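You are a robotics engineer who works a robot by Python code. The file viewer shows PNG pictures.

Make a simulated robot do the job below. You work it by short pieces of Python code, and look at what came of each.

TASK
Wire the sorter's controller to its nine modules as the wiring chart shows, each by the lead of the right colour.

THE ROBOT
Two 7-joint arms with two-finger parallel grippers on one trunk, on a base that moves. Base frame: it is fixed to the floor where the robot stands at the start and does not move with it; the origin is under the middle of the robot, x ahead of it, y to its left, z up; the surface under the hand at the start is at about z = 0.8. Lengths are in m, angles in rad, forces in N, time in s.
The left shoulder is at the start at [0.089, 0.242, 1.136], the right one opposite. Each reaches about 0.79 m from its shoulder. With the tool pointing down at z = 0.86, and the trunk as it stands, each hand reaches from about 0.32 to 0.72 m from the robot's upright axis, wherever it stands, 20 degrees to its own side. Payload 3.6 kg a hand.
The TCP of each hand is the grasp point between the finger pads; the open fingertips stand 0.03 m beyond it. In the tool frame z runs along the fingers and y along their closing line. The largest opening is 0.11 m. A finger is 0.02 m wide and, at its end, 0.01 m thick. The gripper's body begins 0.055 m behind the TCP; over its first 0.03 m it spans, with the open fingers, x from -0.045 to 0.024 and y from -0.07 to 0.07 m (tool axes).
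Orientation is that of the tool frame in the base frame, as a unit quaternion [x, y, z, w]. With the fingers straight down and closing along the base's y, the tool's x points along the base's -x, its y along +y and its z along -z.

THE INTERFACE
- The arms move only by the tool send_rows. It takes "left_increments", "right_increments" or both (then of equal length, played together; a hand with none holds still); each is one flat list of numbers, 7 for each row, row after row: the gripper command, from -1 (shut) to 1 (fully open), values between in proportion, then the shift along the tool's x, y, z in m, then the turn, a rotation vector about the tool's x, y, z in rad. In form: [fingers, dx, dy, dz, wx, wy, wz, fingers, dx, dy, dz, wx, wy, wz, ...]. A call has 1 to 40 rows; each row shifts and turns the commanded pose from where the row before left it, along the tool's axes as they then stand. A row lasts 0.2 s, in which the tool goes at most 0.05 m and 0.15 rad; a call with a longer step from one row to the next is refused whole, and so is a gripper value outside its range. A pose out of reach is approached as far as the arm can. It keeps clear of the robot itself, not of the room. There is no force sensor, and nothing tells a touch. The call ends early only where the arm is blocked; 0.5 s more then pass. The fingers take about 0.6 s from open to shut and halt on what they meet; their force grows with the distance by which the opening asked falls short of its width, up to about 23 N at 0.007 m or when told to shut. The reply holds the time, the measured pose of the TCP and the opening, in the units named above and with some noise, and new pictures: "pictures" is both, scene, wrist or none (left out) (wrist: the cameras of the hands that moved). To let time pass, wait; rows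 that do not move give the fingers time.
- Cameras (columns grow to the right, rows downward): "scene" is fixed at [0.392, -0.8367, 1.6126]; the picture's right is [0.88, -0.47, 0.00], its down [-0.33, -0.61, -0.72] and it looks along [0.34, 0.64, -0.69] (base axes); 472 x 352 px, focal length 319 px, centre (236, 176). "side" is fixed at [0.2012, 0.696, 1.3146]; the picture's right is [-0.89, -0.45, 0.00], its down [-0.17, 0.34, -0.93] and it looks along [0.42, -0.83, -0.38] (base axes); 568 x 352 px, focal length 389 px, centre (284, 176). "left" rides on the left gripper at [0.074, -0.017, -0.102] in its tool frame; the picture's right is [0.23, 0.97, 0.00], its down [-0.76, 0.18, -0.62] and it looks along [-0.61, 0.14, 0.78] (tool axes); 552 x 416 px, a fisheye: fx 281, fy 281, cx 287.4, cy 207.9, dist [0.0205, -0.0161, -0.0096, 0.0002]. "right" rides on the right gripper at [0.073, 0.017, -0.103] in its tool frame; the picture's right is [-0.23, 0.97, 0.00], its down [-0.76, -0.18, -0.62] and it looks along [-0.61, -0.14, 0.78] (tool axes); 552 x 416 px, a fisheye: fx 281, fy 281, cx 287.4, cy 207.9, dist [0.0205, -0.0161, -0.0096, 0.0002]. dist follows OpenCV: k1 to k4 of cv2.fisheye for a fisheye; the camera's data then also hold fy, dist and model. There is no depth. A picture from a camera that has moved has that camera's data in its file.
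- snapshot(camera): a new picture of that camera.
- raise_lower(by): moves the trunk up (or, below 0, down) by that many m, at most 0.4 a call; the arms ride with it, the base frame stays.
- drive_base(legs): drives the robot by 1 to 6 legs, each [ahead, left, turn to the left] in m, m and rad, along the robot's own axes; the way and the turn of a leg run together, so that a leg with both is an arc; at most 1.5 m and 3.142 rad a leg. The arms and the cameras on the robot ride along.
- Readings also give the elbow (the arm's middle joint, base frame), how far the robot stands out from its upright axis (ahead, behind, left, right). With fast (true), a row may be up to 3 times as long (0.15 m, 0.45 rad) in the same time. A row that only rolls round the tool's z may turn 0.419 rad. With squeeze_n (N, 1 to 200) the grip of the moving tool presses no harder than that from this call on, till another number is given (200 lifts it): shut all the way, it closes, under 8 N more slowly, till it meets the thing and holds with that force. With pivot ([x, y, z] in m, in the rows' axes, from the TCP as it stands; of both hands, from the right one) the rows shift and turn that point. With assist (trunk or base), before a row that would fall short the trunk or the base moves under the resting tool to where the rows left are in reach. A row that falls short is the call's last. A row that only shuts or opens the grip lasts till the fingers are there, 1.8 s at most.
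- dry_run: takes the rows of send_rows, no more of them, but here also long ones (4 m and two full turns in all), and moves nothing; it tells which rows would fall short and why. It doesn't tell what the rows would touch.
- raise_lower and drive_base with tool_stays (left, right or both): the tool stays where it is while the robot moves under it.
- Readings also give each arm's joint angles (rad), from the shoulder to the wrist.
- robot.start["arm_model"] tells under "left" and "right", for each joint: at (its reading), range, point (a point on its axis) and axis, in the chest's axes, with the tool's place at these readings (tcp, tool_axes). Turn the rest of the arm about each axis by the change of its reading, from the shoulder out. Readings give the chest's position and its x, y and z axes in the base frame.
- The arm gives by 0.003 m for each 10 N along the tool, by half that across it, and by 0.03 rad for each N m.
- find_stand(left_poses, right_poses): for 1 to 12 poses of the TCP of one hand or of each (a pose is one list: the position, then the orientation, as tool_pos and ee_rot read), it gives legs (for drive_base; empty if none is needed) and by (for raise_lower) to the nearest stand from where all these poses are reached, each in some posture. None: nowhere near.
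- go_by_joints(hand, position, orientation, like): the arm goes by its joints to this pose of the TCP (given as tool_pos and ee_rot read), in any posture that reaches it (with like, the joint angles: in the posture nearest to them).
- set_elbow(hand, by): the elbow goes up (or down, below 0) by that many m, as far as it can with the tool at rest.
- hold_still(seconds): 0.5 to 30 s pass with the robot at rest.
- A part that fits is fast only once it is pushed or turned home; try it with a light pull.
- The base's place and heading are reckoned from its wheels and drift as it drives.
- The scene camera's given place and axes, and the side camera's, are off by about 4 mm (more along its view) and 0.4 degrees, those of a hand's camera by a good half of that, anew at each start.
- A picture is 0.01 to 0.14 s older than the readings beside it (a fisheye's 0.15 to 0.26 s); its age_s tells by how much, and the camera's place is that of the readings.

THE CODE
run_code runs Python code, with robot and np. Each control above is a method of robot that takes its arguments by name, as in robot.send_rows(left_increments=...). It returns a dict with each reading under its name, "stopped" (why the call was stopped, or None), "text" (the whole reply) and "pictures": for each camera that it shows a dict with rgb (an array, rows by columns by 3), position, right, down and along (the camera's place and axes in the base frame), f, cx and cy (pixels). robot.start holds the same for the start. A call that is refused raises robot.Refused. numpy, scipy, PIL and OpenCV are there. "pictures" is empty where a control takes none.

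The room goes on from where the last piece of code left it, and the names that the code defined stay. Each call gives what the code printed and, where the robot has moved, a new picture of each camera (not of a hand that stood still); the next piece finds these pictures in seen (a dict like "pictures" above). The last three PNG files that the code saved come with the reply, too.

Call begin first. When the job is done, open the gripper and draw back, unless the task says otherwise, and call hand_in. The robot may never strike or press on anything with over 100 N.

Request:
begin()

```text
The code runs in /workdir/runs/start0.
clock: 0.0
left_tool_pos: [0.4564, 0.1346, 1.1569]
left_ee_rot: [0.001, 1.0, 0.0, 0.0]
left_width: 0.11
left_joint angles: [2.409, 0.565, -1.731, 1.723, 2.834, -2.073, 1.847]
left_elbow: [0.3127, 0.3875, 1.2995]
right_tool_pos: [0.4563, -0.1698, 1.1409]
right_ee_rot: [0.0, 1.0, 0.001, -0.001]
right_width: 0.1101
right_joint angles: [2.382, 0.667, -1.742, 1.787, -1.758, 2.077, -2.738]
right_elbow: [0.3062, -0.413, 1.2849]
trunk travel left (down, up): [-0.253, 0.51]
robot x, y, heading: [-0.0012, 0.0009, 0.002]
stands out: [0.512, 0.27, 0.451, 0.48]
chest position: [0.0699, 0.0002, 1.139]
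chest axes: [[0.9811, 0.0, -0.1933], [0.0, 1.0, 0.0], [0.1933, 0.0, 0.9811]]
at 0 s; pictures: scene, right, left, side
```

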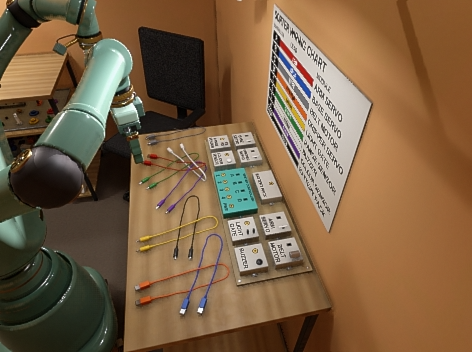

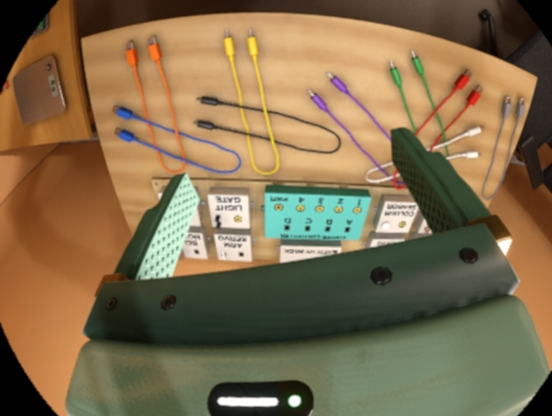

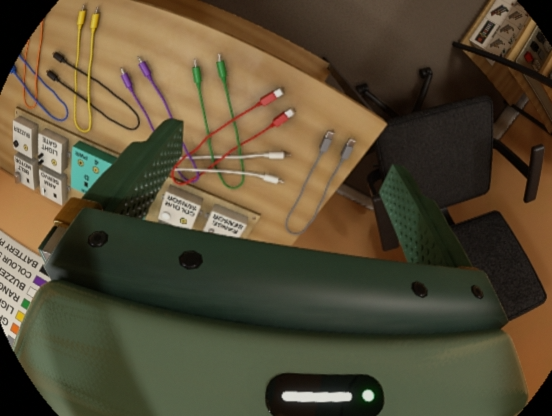

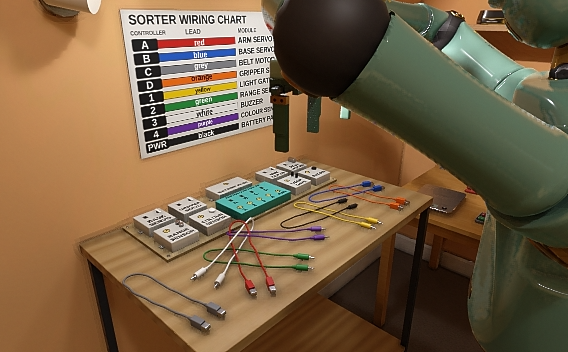

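```python
import numpy as np, cv2
from PIL import Image
print(robot.start.keys())
print(robot.start['arm_model'])
P=robot.start['pictures']
for k,v in P.items():
    print(k,{a:(b if a!='rgb' else b.shape) for a,b in v.items()})
def up(img,box=None,s=3,name='a.png'):
    if box is not None:
        img=img[box[1]:box[3],box[0]:box[2]]
    Image.fromarray(cv2.resize(img,None,fx=s,fy=s,interpolation=cv2.INTER_CUBIC)).save(name)
up(P['side']['rgb'],(100,0,440,340),4,'a.png')
up(P['scene']['rgb'],(110,0,400,350),4,'b.png')
up(P['right']['rgb'],(70,0,552,290),3,'c.png')
```

```text
dict_keys(['stopped', 'text', 'clock', 'left_tool_pos', 'left_ee_rot', 'left_width', 'left_joint angles', 'left_elbow', 'right_tool_pos', 'right_ee_rot', 'right_width', 'right_joint angles', 'right_elbow', 'trunk travel left (down, up)', 'robot x, y, heading', 'stands out', 'chest position', 'chest axes', 'pictures', 'arm_model'])
{'left': {'at': [2.40838, 0.56531, -1.73084, 1.72212, 2.83459, -2.07345, 1.84726], 'range': [[-1.15192, 2.96706], [-0.40143, 2.56563], [-2.56563, 2.56563], [0.03491, 2.51327], [-2.86234, 2.86234], [-2.86234, 2.86234], [-3.00197, 3.00197]], 'point': [[0.0193, 0.1737, 0.0002], [0.0193, 0.2417, 0.0002], [0.0721, 0.2919, 0.0589], [0.2093, 0.3846, 0.2044], [0.2628, 0.3129, 0.2411], [0.3376, 0.1357, 0.2781], [0.3482, 0.1357, 0.2241]], 'axis': [[0.0, -1.0, 0.0], [-0.7434, 0.0, 0.6688], [-0.5648, -0.5357, -0.6278], [0.6768, 0.1346, -0.7238], [-0.3817, 0.9048, -0.1887], [-0.9143, 0.2358, 0.3294], [-0.1936, 0.0002, 0.9811]], 'slides': [False, False, False, False, False, False, False], 'tcp': [0.3743, 0.1357, 0.0917], 'tool_axes': [[-0.9811, -0.0008, -0.1936], [-0.0008, 1.0, -0.0003], [0.1936, -0.0002, -0.9811]]}, 'right': {'at': [2.38325, 0.66759, -1.74097, 1.78739, -1.75755, 2.07659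, -2.73807], 'range': [[-1.15192, 2.96706], [-0.40143, 2.56563], [-2.56563, 2.56563], [0.03491, 2.51327], [-2.86234, 2.86234], [-2.86234, 2.86234], [-3.00197, 3.00197]], 'point': [[0.0193, -0.1737, 0.0002], [0.0193, -0.2417, 0.0002], [0.0698, -0.2996, 0.0536], [0.2035, -0.4123, 0.1877], [0.2604, -0.3431, 0.2241], [0.3414, -0.169, 0.2626], [0.352, -0.169, 0.2086]], 'axis': [[0.0, -1.0, 0.0], [0.7263, 0.0, -0.6873], [0.5398, -0.6191, 0.5704], [-0.6438, 0.133, 0.7536], [0.4137, 0.889, 0.1965], [-0.2374, 0.7961, -0.5566], [0.193, -0.0002, -0.9812]], 'slides': [False, False, False, False, False, False, False], 'tcp': [0.3781, -0.1691, 0.0761], 'tool_axes': [[-0.9812, -0.0004, -0.193], [-0.0003, 1.0, -0.0003], [0.193, -0.0002, -0.9812]]}}
scene {'position': array([ 0.392 , -0.8367,  1.6126]), 'right': array([ 0.882 , -0.4713,  0.    ]), 'down': array([-0.3257, -0.6095, -0.7228]), 'along': array([ 0.3407,  0.6374, -0.6911]), 'f': 319.4, 'cx': 236.0, 'cy': 176.0, 'age_s': 0.09, 'rgb': (352, 472, 3)}
right {'position': array([ 0.3837, -0.1519,  1.2446]), 'right': array([2.264e-01, 9.740e-01, 4.000e-04]), 'down': array([ 0.7615, -0.1773,  0.6235]), 'along': array([ 0.6074, -0.1408, -0.7819]), 'f': 281.0, 'cx': 287.4, 'cy': 207.9, 'fy': 281.0, 'dist': array([ 0.0205, -0.0161, -0.0096,  0.0002]), 'model': 'fisheye', 'age_s': 0.165, 'rgb': (416, 552, 3)}
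left {'position': array([0.3825, 0.118 , 1.2591]), 'right': array([-2.287e-01,  9.735e-01, -5.000e-04]), 'down': array([0.7616, 0.1792, 0.6227]), 'along': array([ 0.6063,  0.1421, -0.7825]), 'f': 281.0, 'cx': 287.4, 'cy': 207.9, 'fy': 281.0, 'dist': array([ 0.0205, -0.0161, -0.0096,  0.0002]), 'model': 'fisheye', 'age_s': 0.223, 'rgb': (416, 552, 3)}
side {'position': array([0.2012, 0.696 , 1.3146]), 'right': array([-0.8925, -0.4511,  0.    ]), 'down': array([-0.1696,  0.3356, -0.9266]), 'along': array([ 0.418, -0.827, -0.376]), 'f': 389.1, 'cx': 284.0, 'cy': 176.0, 'age_s': 0.084, 'rgb': (352, 568, 3)}
at 0 s; pictures: a.png, b.png, c.png
```

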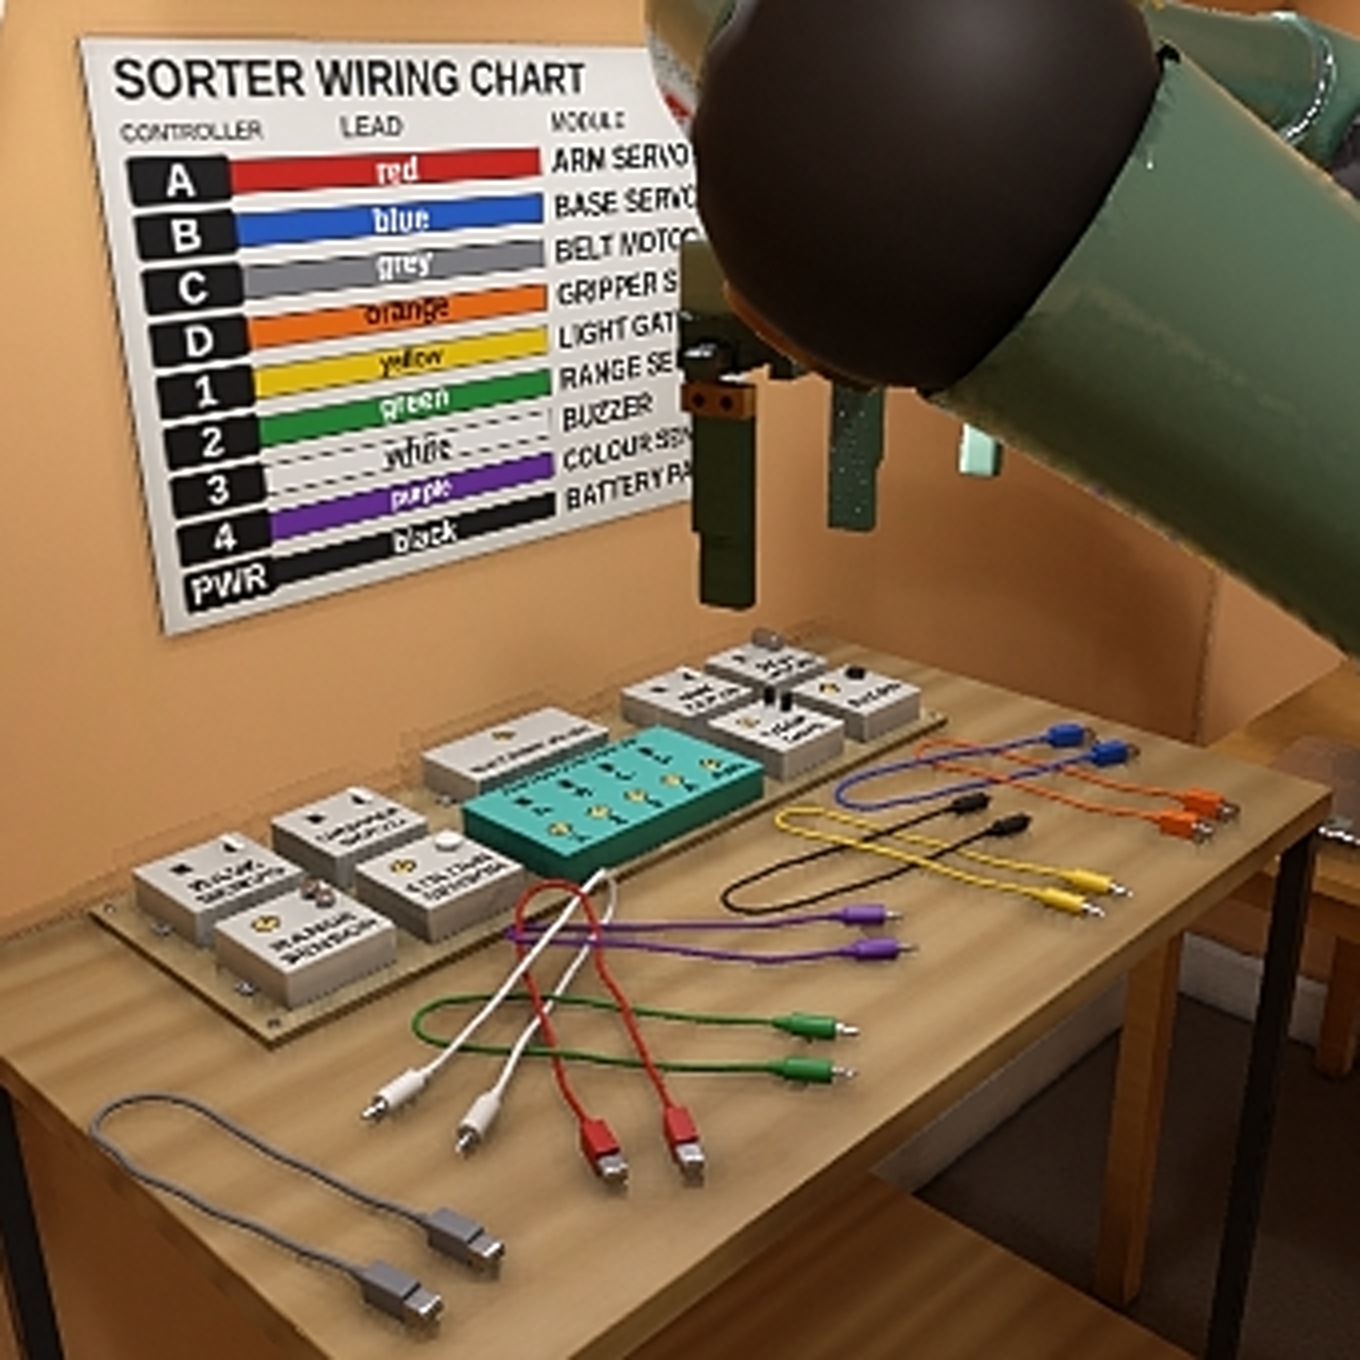

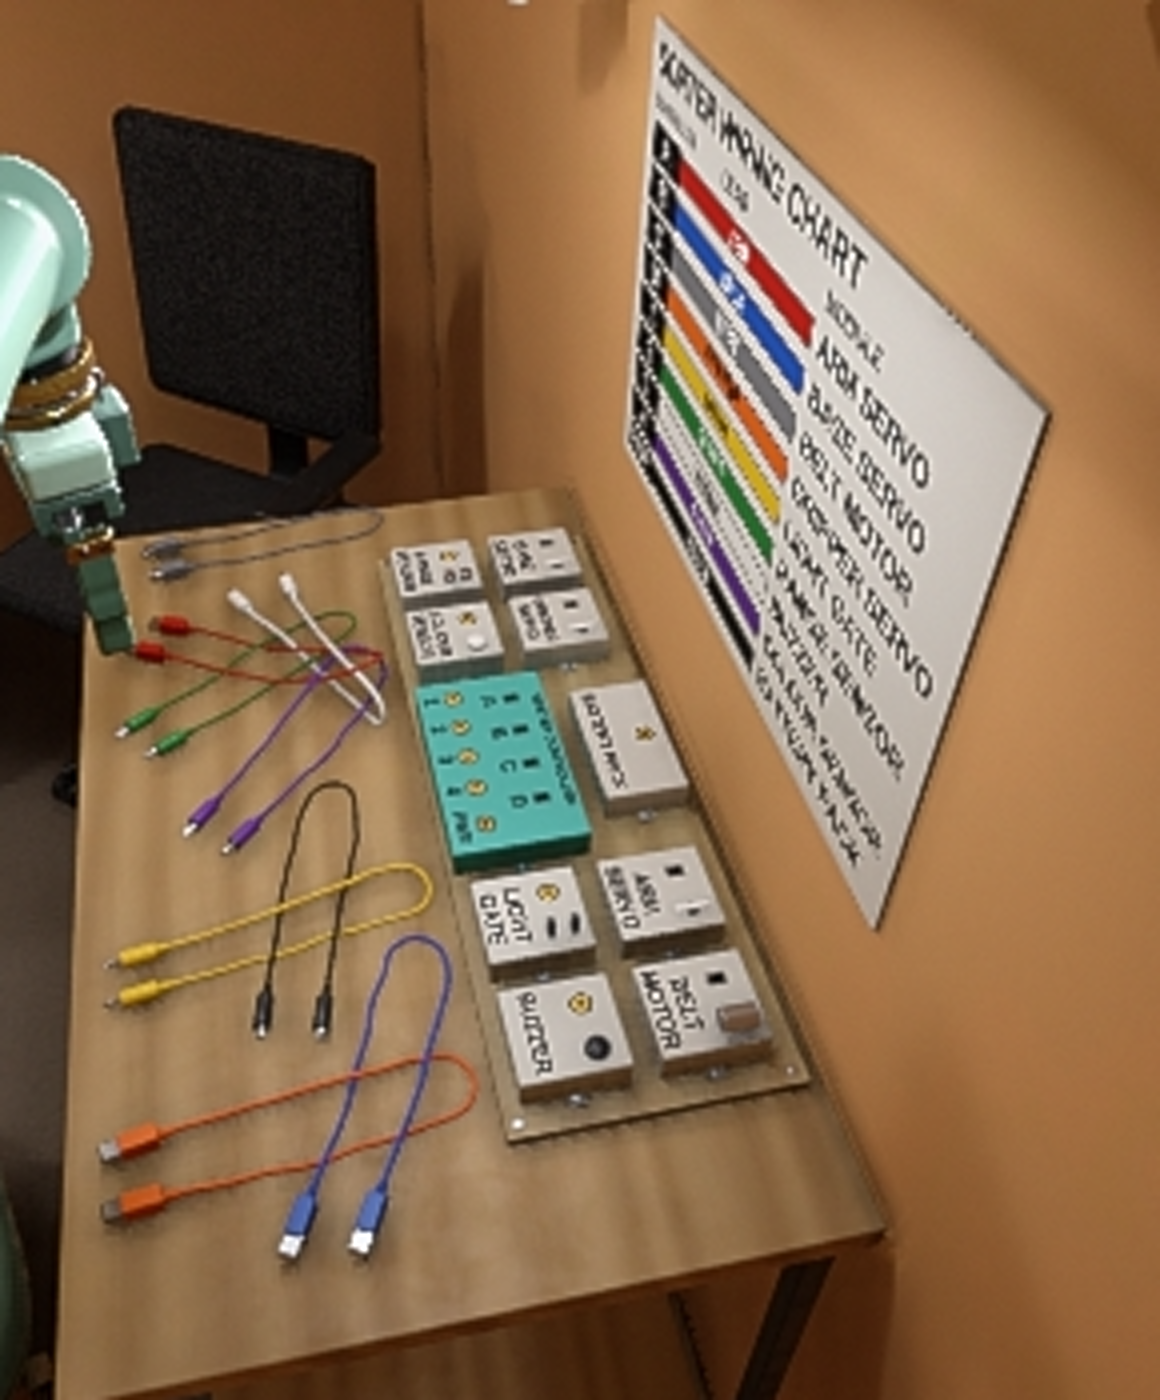

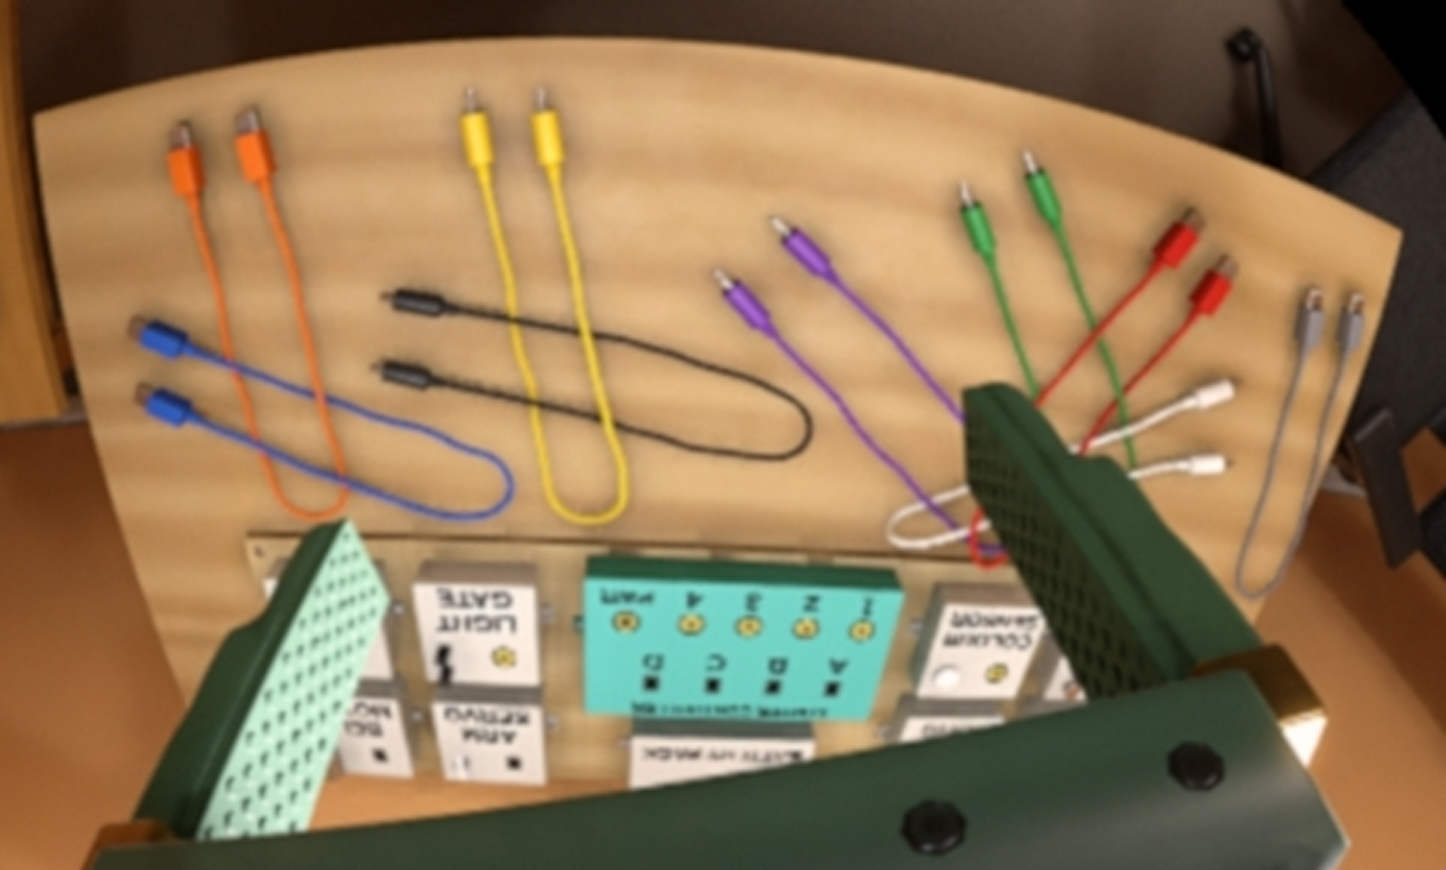

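```python
lib = r'''
import numpy as np, cv2
from PIL import Image
from scipy.spatial.transform import Rotation as Rot
def camR(c): 
    M=np.array([c['right'],c['down'],c['along']],float)
    U,_,Vt=np.linalg.svd(M); return U@Vt
def proj(c,X):
    X=np.asarray(X,float); p=(X-c['position'])@camR(c).T
    if c.get('model')=='fisheye':
        r=np.hypot(p[...,0],p[...,1]); th=np.arctan2(r,p[...,2]); k=c['dist']
        td=th*(1+k[0]*th**2+k[1]*th**4+k[2]*th**6+k[3]*th**8)
        s=td/np.maximum(r,1e-12)
        bad=th>1.35
        u=c['f']*p[...,0]*s+c['cx']; v=c['fy']*p[...,1]*s+c['cy']
        u=np.where(bad,-1e4,u)
        return np.stack([u,v],-1)
    return np.stack([c['f']*p[...,0]/p[...,2]+c['cx'],c['f']*p[...,1]/p[...,2]+c['cy']],-1)
def ray(c,uv):
    uv=np.asarray(uv,float)
    a=(uv[...,0]-c['cx'])/c['f']; b=(uv[...,1]-c['cy'])/c.get('fy',c['f'])
    if c.get('model')=='fisheye':
        td=np.hypot(a,b); th=td.copy(); k=c['dist']
        for i in range(15):
            f=th*(1+k[0]*th**2+k[1]*th**4+k[2]*th**6+k[3]*th**8)-td
            df=1+3*k[0]*th**2+5*k[1]*th**4+7*k[2]*th**6+9*k[3]*th**8
            th=th-f/df
        s=np.sin(th)/np.maximum(td,1e-12)
        d=np.stack([a*s,b*s,np.cos(th)],-1)
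    else:
        d=np.stack([a,b,np.ones_like(a)],-1); d/=np.linalg.norm(d,axis=-1,keepdims=True)
    return d@camR(c)
def onz(c,uv,z):
    d=ray(c,uv); t=(z-c['position'][2])/d[...,2]
    return c['position']+d*t[...,None]
def tri(obs):
    A=np.zeros((3,3)); b=np.zeros(3)
    for c,uv in obs:
        d=ray(c,uv); M=np.eye(3)-np.outer(d,d); A+=M; b+=M@c['position']
    X=np.linalg.solve(A,b)
    return X,[np.round(proj(c,X)-np.array(uv),1) for c,uv in obs]
def ortho(c,z,x0,x1,y0,y1,res=0.001,grid=0.05,name=None):
    # picture: up=+x, left=+y
    xs=np.arange(x1,x0,-res); ys=np.arange(y1,y0,-res)
    Y,X=np.meshgrid(ys,xs); W=np.stack([X,Y,np.full_like(X,z)],-1)
    uv=proj(c,W).astype(np.float32)
    im=cv2.remap(c['rgb'],uv[...,0],uv[...,1],cv2.INTER_CUBIC)
    if grid:
        ov=im.copy()
        for gx in np.arange(np.ceil(x0/grid-1e-6),np.floor(x1/grid+1e-6)+1)*grid:
            r=int(round((x1-gx)/res)); cv2.line(ov,(0,r),(im.shape[1],r),(0,255,255),1)
        for gy in np.arange(np.ceil(y0/grid-1e-6),np.floor(y1/grid+1e-6)+1)*grid:
            q=int(round((y1-gy)/res)); cv2.line(ov,(q,0),(q,im.shape[0]),(0,255,255),1)
        im=cv2.addWeighted(im,0.75,ov,0.25,0)
        for gx in np.arange(np.ceil(x0/grid-1e-6),np.floor(x1/grid+1e-6)+1)*grid:
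            r=int(round((x1-gx)/res)); cv2.putText(im,'%.2f'%gx,(2,r-2),0,0.4,(0,255,255),1)
        for gy in np.arange(np.ceil(y0/grid-1e-6),np.floor(y1/grid+1e-6)+1)*grid:
            q=int(round((y1-gy)/res)); cv2.putText(im,'%.2f'%gy,(q+2,12),0,0.4,(0,255,255),1)
    if name: Image.fromarray(im).save(name)
    return im
def up(img,box=None,s=3,name='a.png',ticks=True,marks=()):
    if isinstance(img,dict): img=img['rgb']
    if box is None: box=(0,0,img.shape[1],img.shape[0])
    box=[int(max(0,box[0])),int(max(0,box[1])),int(min(img.shape[1],box[2])),int(min(img.shape[0],box[3]))]
    im=cv2.resize(img[box[1]:box[3],box[0]:box[2]],None,fx=s,fy=s,interpolation=cv2.INTER_CUBIC)
    if ticks:
        st=10 if s>=5 else (20 if s>=3 else 50)
        for u in range((box[0]+st-1)//st*st,box[2],st):
            q=int((u-box[0]+.5)*s); cv2.line(im,(q,0),(q,6),(0,255,255),1); cv2.putText(im,str(u),(q-12,18),0,0.38,(0,255,255),1)
        for v in range((box[1]+st-1)//st*st,box[3],st):
            q=int((v-box[1]+.5)*s); cv2.line(im,(0,q),(6,q),(0,255,255),1); cv2.putText(im,str(v),(8,q+4),0,0.38,(0,255,255),1)
    for m in marks:
        q=(int((m[0]-box[0]+.5)*s),int((m[1]-box[1]+.5)*s)); cv2.drawMarker(im,q,(255,0,255),cv2.MARKER_CROSS,9,1)
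    if name: Image.fromarray(im).save(name)
    return im
'''
open('lib.py','w').write(lib); exec(lib)
np.set_printoptions(precision=4,suppress=True,linewidth=160)
ortho(P['right'],0.8,0.25,0.85,-0.6,0.5,0.0008,name='a.png')
ortho(P['scene'],0.8,0.25,0.85,-0.6,0.5,0.0008,name='b.png')
ortho(P['side'],0.8,0.25,0.85,-0.6,0.5,0.0008,name='c.png')
```

```text
at 0 s; pictures: a.png, b.png, c.png
```

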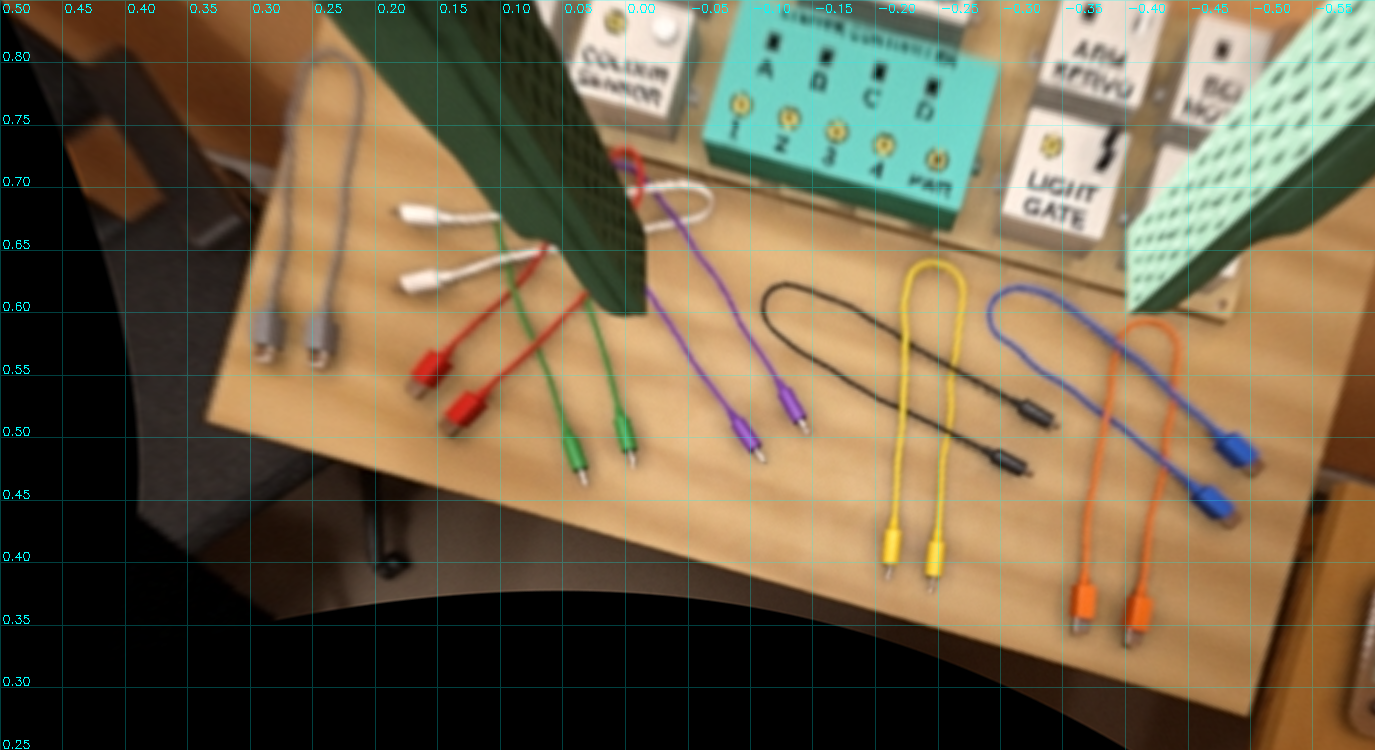

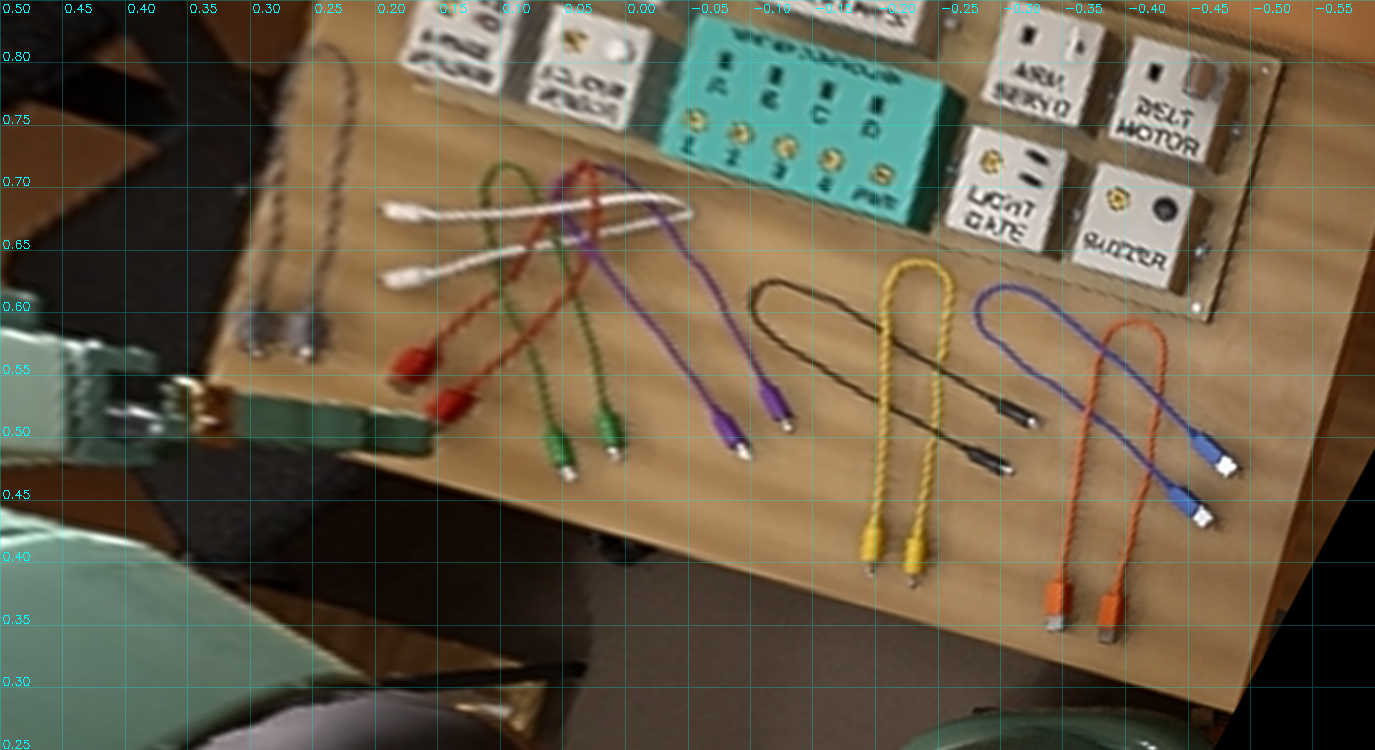

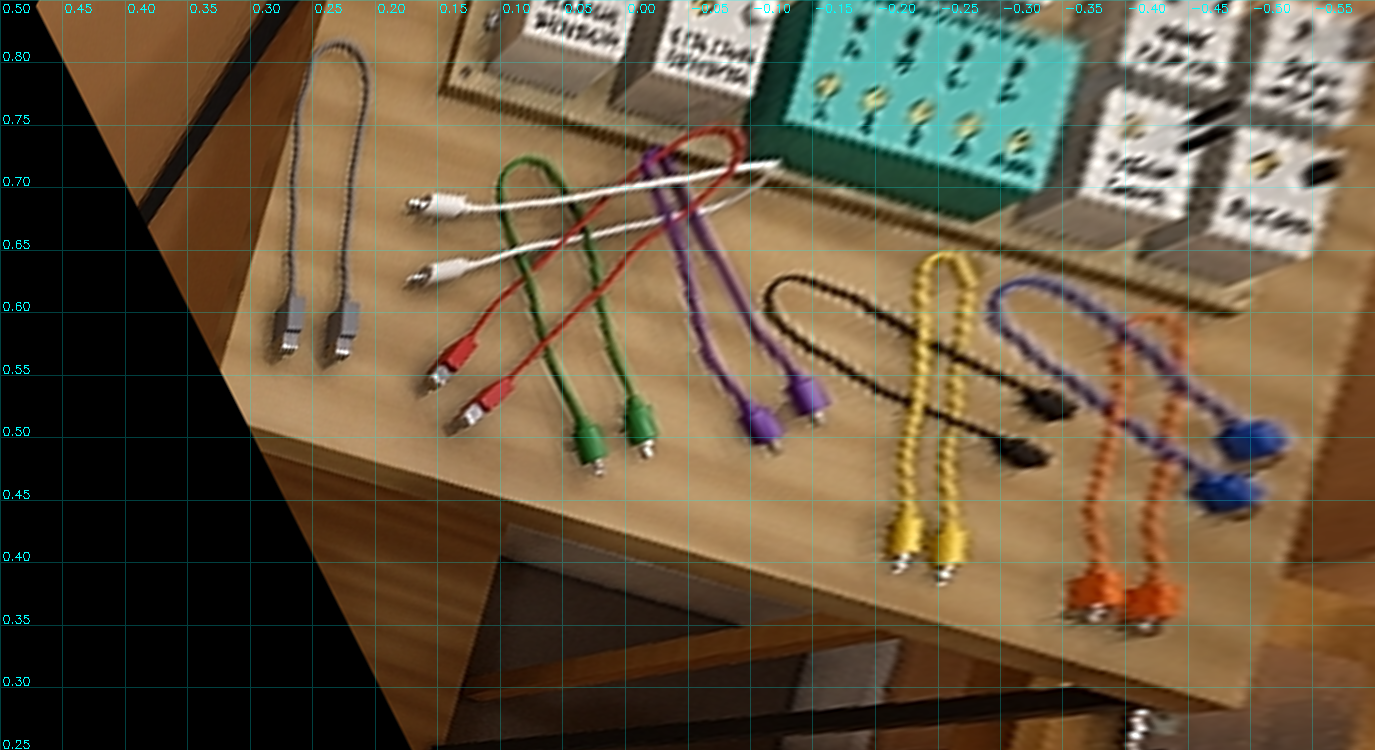

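```python
lib2 = r'''
import pickle, time
from scipy.spatial.transform import Slerp
ST={}
GRIP={'left':1.0,'right':1.0}
def upd(r):
    for k,v in r.items():
        if k not in ('pictures','text'): ST[k]=v
    if r.get('stopped'): print('STOPPED:',r['stopped'])
    return r
def pose(h):
    return np.array(ST[h+'_tool_pos'],float), Rot.from_quat(ST[h+'_ee_rot']).as_matrix()
def Rz(a): return Rot.from_euler('z',a,degrees=True).as_matrix()
def Ry(a): return Rot.from_euler('y',a,degrees=True).as_matrix()
def Rx(a): return Rot.from_euler('x',a,degrees=True).as_matrix()
R0=np.diag([-1.,1,-1])
def ori(yaw=0,tilt=0,roll=0):
    # yaw about z; tilt>0: fingers point forward (camera side low); tilt<0: fingers point back (camera on top)
    return Rz(yaw)@Ry(-tilt)@R0@Rz(roll)
def gw(w): return float(np.clip(w/0.11*2-1,-1,1))
def mkrows(p,R,wps,g,vl=0.035,va=0.12,n=None):
    rows=[]
    for (p1,R1) in wps:
        p1=np.array(p1,float); w=Rot.from_matrix(R.T@R1).as_rotvec()
        k=n or int(max(1,np.ceil(np.linalg.norm(p1-p)/vl),np.ceil(np.linalg.norm(w)/va)))
        dp=(p1-p)/k; Rs=Rot.from_rotvec(w/k).as_matrix()
        for i in range(k):
            rows.append([g,*(R.T@dp),*(w/k)]); R=R@Rs
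        p=p1; R=R1
    return rows
def flat(rows): return [float(x) for r in rows for x in r]
def send(h,rows,**kw):
    r=None
    for i in range(0,len(rows),40):
        r=upd(robot.send_rows(**{h+'_increments':flat(rows[i:i+40])},**kw))
        if r.get('stopped'): break
    return r
def rep(h,p1=None,R1=None):
    p,R=pose(h); s='%s p=%s w=%.4f q=%s'%(h,np.round(p,4),ST[h+'_width'],np.round(ST[h+'_joint angles'],2))
    if p1 is not None: s+=' err mm=%s deg=%s'%(np.round((p-p1)*1000,1),np.round(np.degrees(Rot.from_matrix(R@R1.T).as_rotvec()),2))
    print(s)
def go(h,wps,g=None,vl=0.035,va=0.12,quiet=False,**kw):
    if g is not None: GRIP[h]=g
    p,R=pose(h); r=send(h,mkrows(p,R,wps,GRIP[h],vl,va),**kw)
    if not quiet: rep(h,np.array(wps[-1][0]),wps[-1][1])
    return r
def mv(h,p1=None,R1=None,**kw):
    p,R=pose(h); return go(h,[(p if p1 is None else p1,R if R1 is None else R1)],**kw)
def dry(h,wps):
    p,R=pose(h); rows=mkrows(p,R,wps,GRIP[h],n=1)
    r=robot.dry_run(**{h+'_increments':flat(rows)}); return r['text']
def grip(h,w,**kw):
    GRIP[h]=gw(w); r=send(h,[[GRIP[h],0,0,0,0,0,0]],**kw); return r
SHOTS=[]
def snap(cam,tag=''):
    r=robot.snapshot(camera=cam); upd(r); c=r['pictures'][cam]; c=dict(c); c['cam']=cam; c['tag']=tag
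    if cam in('left','right'): c['tp'],c['tR']=pose(cam); c['w']=ST[cam+'_width']
    c['id']=len(SHOTS); SHOTS.append(c); return c
'''
open('lib2.py','w').write(lib2); exec(lib2)
upd(robot.start)
r=robot.snapshot(camera='right'); print(r.keys()); print(r['text'])
print(dry('right',[([0.62,-0.2,1.02],ori(-16,0))]))
print(dry('left',[([0.62,0.1,1.05],ori(-16,0))]))
```

```text
dict_keys(['stopped', 'text', 'taken', 'pictures'])
taken
every row is in reach
every row is in reach
at 0 s; pictures: scene, side
```

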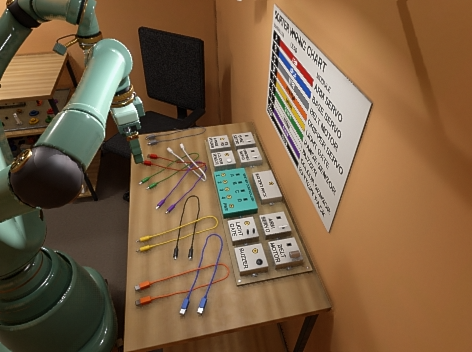

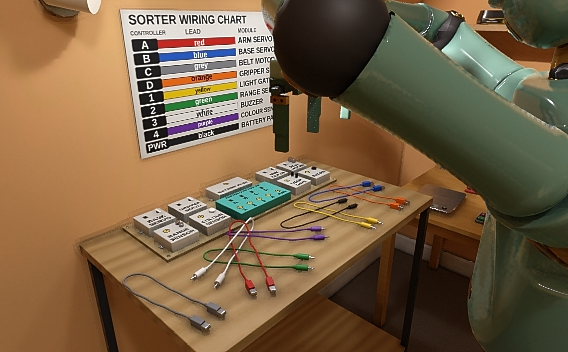

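```python
mv('right',[0.40,-0.17,1.10],ori(-16,-45))
c=snap('right'); print({k:v for k,v in c.items() if k!='rgb'})
up(c,None,2,'a.png')
print(ST)
```

```text
right p=[ 0.3999 -0.17    1.0996] w=0.1101 q=[ 2.13  0.69 -1.78  1.64 -1.4   2.33 -2.69] err mm=[-0.1  0.  -0.4] deg=[-0.   -0.    0.07]
{'position': array([ 0.4263, -0.1594,  1.2253]), 'right': array([ 0.4206,  0.8928, -0.1615]), 'down': array([ 0.893 , -0.4388, -0.0995]), 'along': array([-0.1597, -0.1025, -0.9818]), 'f': 281.0, 'cx': 287.4, 'cy': 207.9, 'fy': 281.0, 'dist': array([ 0.0205, -0.0161, -0.0096,  0.0002]), 'model': 'fisheye', 'age_s': 0.156, 'cam': 'right', 'tag': '', 'tp': array([ 0.3999, -0.17  ,  1.0996]), 'tR': array([[-0.68  ,  0.2744, -0.68  ],
       [ 0.1941,  0.9616,  0.194 ],
       [ 0.7071, -0.    , -0.7071]]), 'w': 0.1101, 'id': 0}
{'stopped': None, 'clock': 1.9, 'left_tool_pos': [0.4562, 0.1344, 1.157], 'left_ee_rot': [0.001, 1.0, 0.0, 0.0], 'left_width': 0.11, 'left_joint angles': [2.409, 0.564, -1.731, 1.723, 2.836, -2.073, 1.848], 'left_elbow': [0.3151, 0.3851, 1.3002], 'right_tool_pos': [0.3999, -0.17, 1.0996], 'right_ee_rot': [0.128, 0.915, 0.053, -0.379], 'right_width': 0.1101, 'right_joint angles': [2.135, 0.691, -1.784, 1.641, -1.395, 2.327, -2.693], 'right_elbow': [0.3323, -0.4174, 1.2239], 'trunk travel left (down, up)': [-0.253, 0.51], 'robot x, y, heading': [-0.0012, 0.0009, 0.002], 'stands out': [0.591, 0.27, 0.451, 0.49], 'chest position': [0.0699, 0.0003, 1.139], 'chest axes': [[0.9811, 0.0, -0.1933], [0.0, 1.0, -0.0001], [0.1933, 0.0001, 0.9811]], 'arm_model': {'left': {'at': [2.40838, 0.56531, -1.73084, 1.72212, 2.83459, -2.07345, 1.84726], 'range': [[-1.15192, 2.96706], [-0.40143, 2.56563], [-2.56563, 2.56563], [0.03491, 2.51327], [-2.86234, 2.86234], [-2.86234, 2.86234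], [-3.00197, 3.00197]], 'point': [[0.0193, 0.1737, 0.0002], [0.0193, 0.2417, 0.0002], [0.0721, 0.2919, 0.0589], [0.2093, 0.3846, 0.2044], [0.2628, 0.3129, 0.2411], [0.3376, 0.1357, 0.2781], [0.3482, 0.1357, 0.2241]], 'axis': [[0.0, -1.0, 0.0], [-0.7434, 0.0, 0.6688], [-0.5648, -0.5357, -0.6278], [0.6768, 0.1346, -0.7238], [-0.3817, 0.9048, -0.1887], [-0.9143, 0.2358, 0.3294], [-0.1936, 0.0002, 0.9811]], 'slides': [False, False, False, False, False, False, False], 'tcp': [0.3743, 0.1357, 0.0917], 'tool_axes': [[-0.9811, -0.0008, -0.1936], [-0.0008, 1.0, -0.0003], [0.1936, -0.0002, -0.9811]]}, 'right': {'at': [2.38325, 0.66759, -1.74097, 1.78739, -1.75755, 2.07659, -2.73807], 'range': [[-1.15192, 2.96706], [-0.40143, 2.56563], [-2.56563, 2.56563], [0.03491, 2.51327], [-2.86234, 2.86234], [-2.86234, 2.86234], [-3.00197, 3.00197]], 'point': [[0.0193, -0.1737, 0.0002], [0.0193, -0.2417, 0.0002], [0.0698, -0.2996, 0.0536], [0.2035, -0.4123, 0.1877], [0.2604, -0.3431, 0.2241], [0.3414, -0.169, 0.2626], [0.352, -0.169, 0.2086]], 'axis': [[0.0, -1.0, 0.0], [0.7263, 0.0, -0.6873], [0.5398, -0.6191, 0.5704], [-0.6438, 0.133, 0.7536], [0.4137, 0.889, 0.1965], [-0.2374, 0.7961, -0.5566], [0.193, -0.0002, -0.9812]], 'slides': [False, False, False, False, False, False, False], 'tcp': [0.3781, -0.1691, 0.0761], 'tool_axes': [[-0.9812, -0.0004, -0.193], [-0.0003, 1.0, -0.0003], [0.193, -0.0002, -0.9812]]}}, "right joints allow a turn about the tool's z of": [5.934, -0.349], 'taken': ''}
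at 2 s; pictures: scene, right, side, a.png
```

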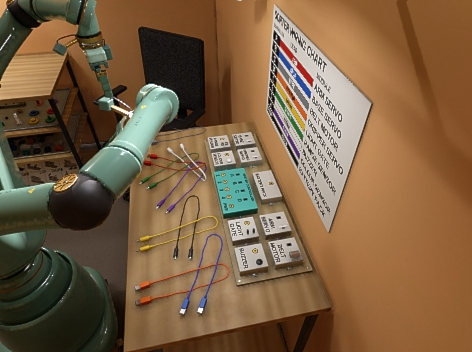

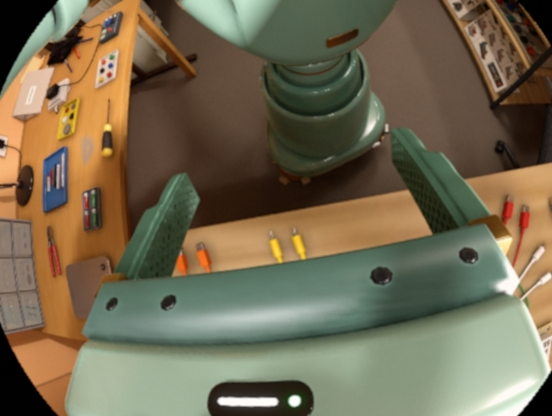

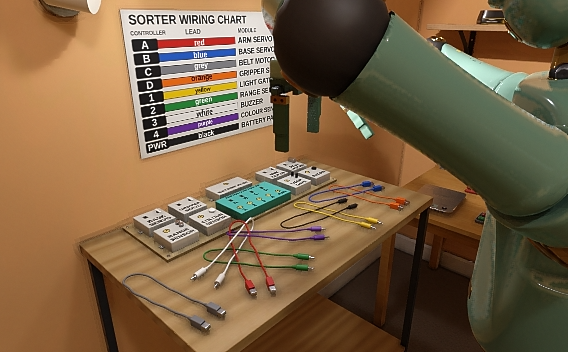

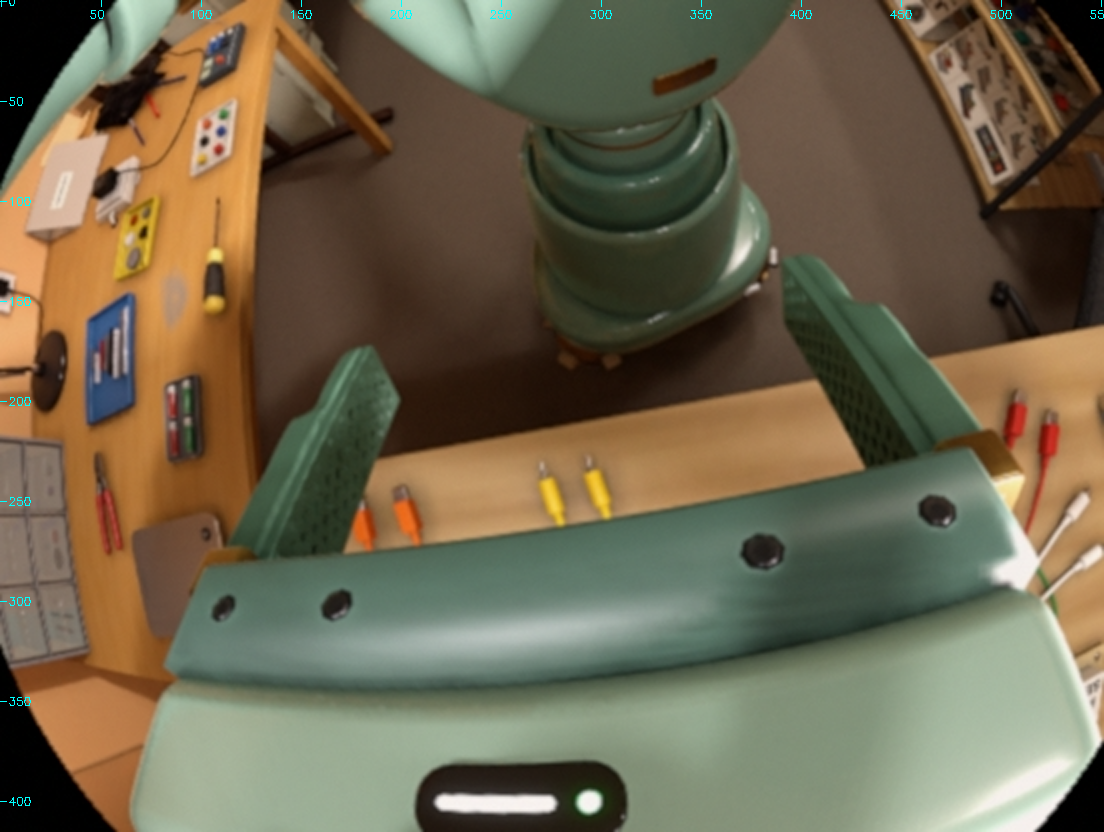

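```python
print(onz(c,[305,182],0.04), onz(c,[378,145],0.04), onz(c,[310,157],0.25), onz(c,[310,118],0.5),onz(c,[290,63],0.9))
mv('right',[0.44,-0.2,1.12],ori(0,0))
r=upd(robot.drive_base(legs=[[0,0,-0.276],[0.10,0.04,0]])); print(r['text'])
```

```text
[ 0.1659 -0.1663  0.04  ] [0.1604 0.1957 0.04  ] [ 0.1375 -0.1087  0.25  ] [ 0.1093 -0.071   0.5   ] [ 0.1951 -0.1053  0.9   ]
right p=[ 0.4407 -0.1996  1.1206] w=0.1101 q=[ 2.36  0.79 -1.74  1.92 -1.8   2.07 -2.73] err mm=[0.7 0.4 0.6] deg=[-0.23  0.    0.  ]
clock: 7.5
left_tool_pos: [0.5851, 0.0139, 1.1575]
left_ee_rot: [0.139, 0.99, -0.001, 0.001]
left_width: 0.11
left_joint angles: [2.409, 0.564, -1.731, 1.723, 2.836, -2.073, 1.848]
left_elbow: [0.5162, 0.2946, 1.302]
right_tool_pos: [0.4762, -0.3032, 1.1202]
right_ee_rot: [0.14, 0.99, -0.002, 0.0]
right_width: 0.1101
right_joint angles: [2.36, 0.792, -1.738, 1.916, -1.796, 2.073, -2.728]
right_elbow: [0.2657, -0.4966, 1.2665]
trunk travel left (down, up): [-0.253, 0.51]
robot x, y, heading: [0.1094, 0.0123, -0.281]
stands out: [0.51, 0.311, 0.451, 0.511]
chest position: [0.178, -0.0093, 1.1395]
chest axes: [[0.9429, -0.2714, -0.1929], [0.2766, 0.961, 0.0002], [0.1853, -0.0535, 0.9812]]
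at 7 s; pictures: scene, right, left, side
```

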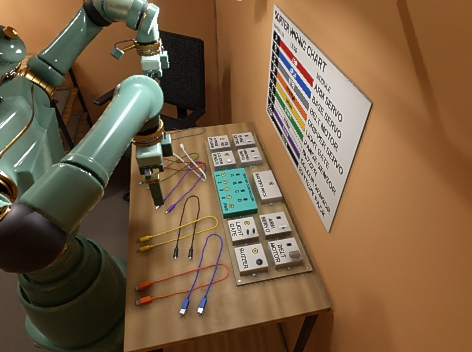

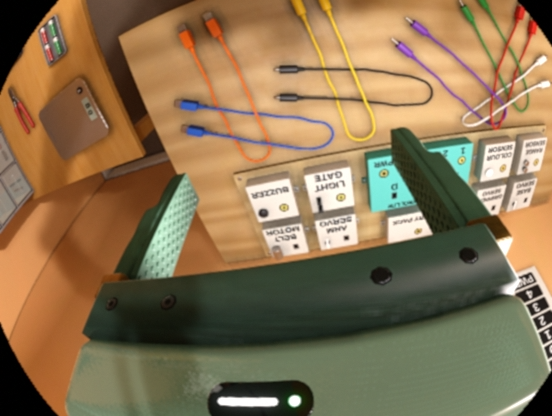

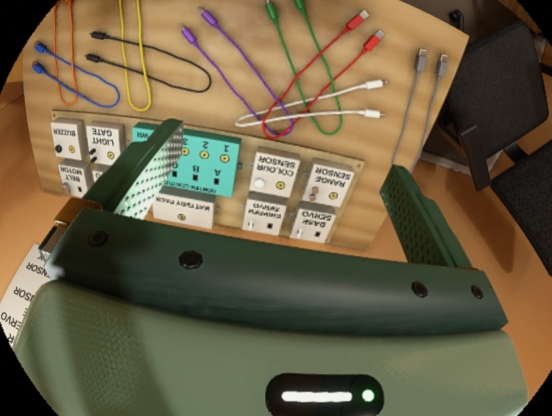

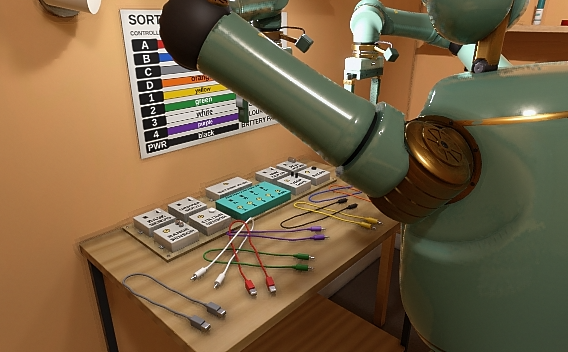

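```python
lib3=r'''
TH=-15.8; TO=np.zeros(3)
def TR(): return Rz(TH)
def pose(h):
    return TR().T@(np.array(ST[h+'_tool_pos'],float)-TO), TR().T@Rot.from_quat(ST[h+'_ee_rot']).as_matrix()
def tocam(c,cam):
    c=dict(c); c['cam']=cam
    c['position']=TR().T@(np.array(c['position'])-TO)
    for k in('right','down','along'): c[k]=TR().T@np.array(c[k])
    return c
def snap(cam,tag='',n=1):
    ims=[]
    for i in range(n):
        r=robot.snapshot(camera=cam); ims.append(r['pictures'][cam])
    c=tocam(ims[-1],cam); c['tag']=tag
    if n>1: c['rgb']=np.mean([q['rgb'] for q in ims],0).round().astype(np.uint8)
    if cam in('left','right'): c['tp'],c['tR']=pose(cam); c['w']=ST[cam+'_width']
    c['id']=len(SHOTS); SHOTS.append(c); return c
def tobase(p,R):
    return [float(x) for x in TR()@np.array(p)+TO],[float(x) for x in Rot.from_matrix(TR()@R).as_quat()]
'''
open('lib3.py','w').write(lib3); exec(lib3)
rep('left');rep('right')
mv('left',[0.52,0.33,1.15],ori(0,0))
print(dry('right',[([0.72,0.03,0.98],ori(0,-25))]))
print(dry('right',[([0.74,0.03,0.93],ori(0,0))]))
mv('right',[0.72,0.03,1.0],ori(0,0))
c=snap('right',n=3); up(c,(0,0,552,300),2.5,'a.png')
ortho(c,0.83,0.62,0.95,-0.3,0.38,0.0005,name='b.png')
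```

```text
left p=[0.5592 0.1727 1.1575] w=0.1100 q=[ 2.41  0.56 -1.73  1.72  2.84 -2.07  1.85]
right p=[ 0.5408 -0.1621  1.1202] w=0.1101 q=[ 2.36  0.79 -1.74  1.92 -1.8   2.07 -2.73]
left p=[0.5203 0.3291 1.1486] w=0.1100 q=[ 2.74  0.99 -2.11  1.94  2.86 -2.09  1.56] err mm=[ 0.3 -0.9 -1.4] deg=[-0.23 -0.03 -0.18]
right hand would fall short: row 1 (row 1: joint 7 at its end (1 is at the shoulder); short by 0.11 m and 0.157 rad; no clear posture reaches the last pose from here; it does with the base 0.1 m ahead and 0.0 to the left; with assist the robot looks for a place from which the rows are in reach)
every row is in reach
right p=[0.7205 0.0319 1.001 ] w=0.1101 q=[ 1.96 -0.08 -1.83  0.74 -1.83  1.86 -2.96] err mm=[0.5 1.9 1. ] deg=[0.   0.   0.17]
at 12 s; pictures: scene, right, left, side, a.png, b.png
```

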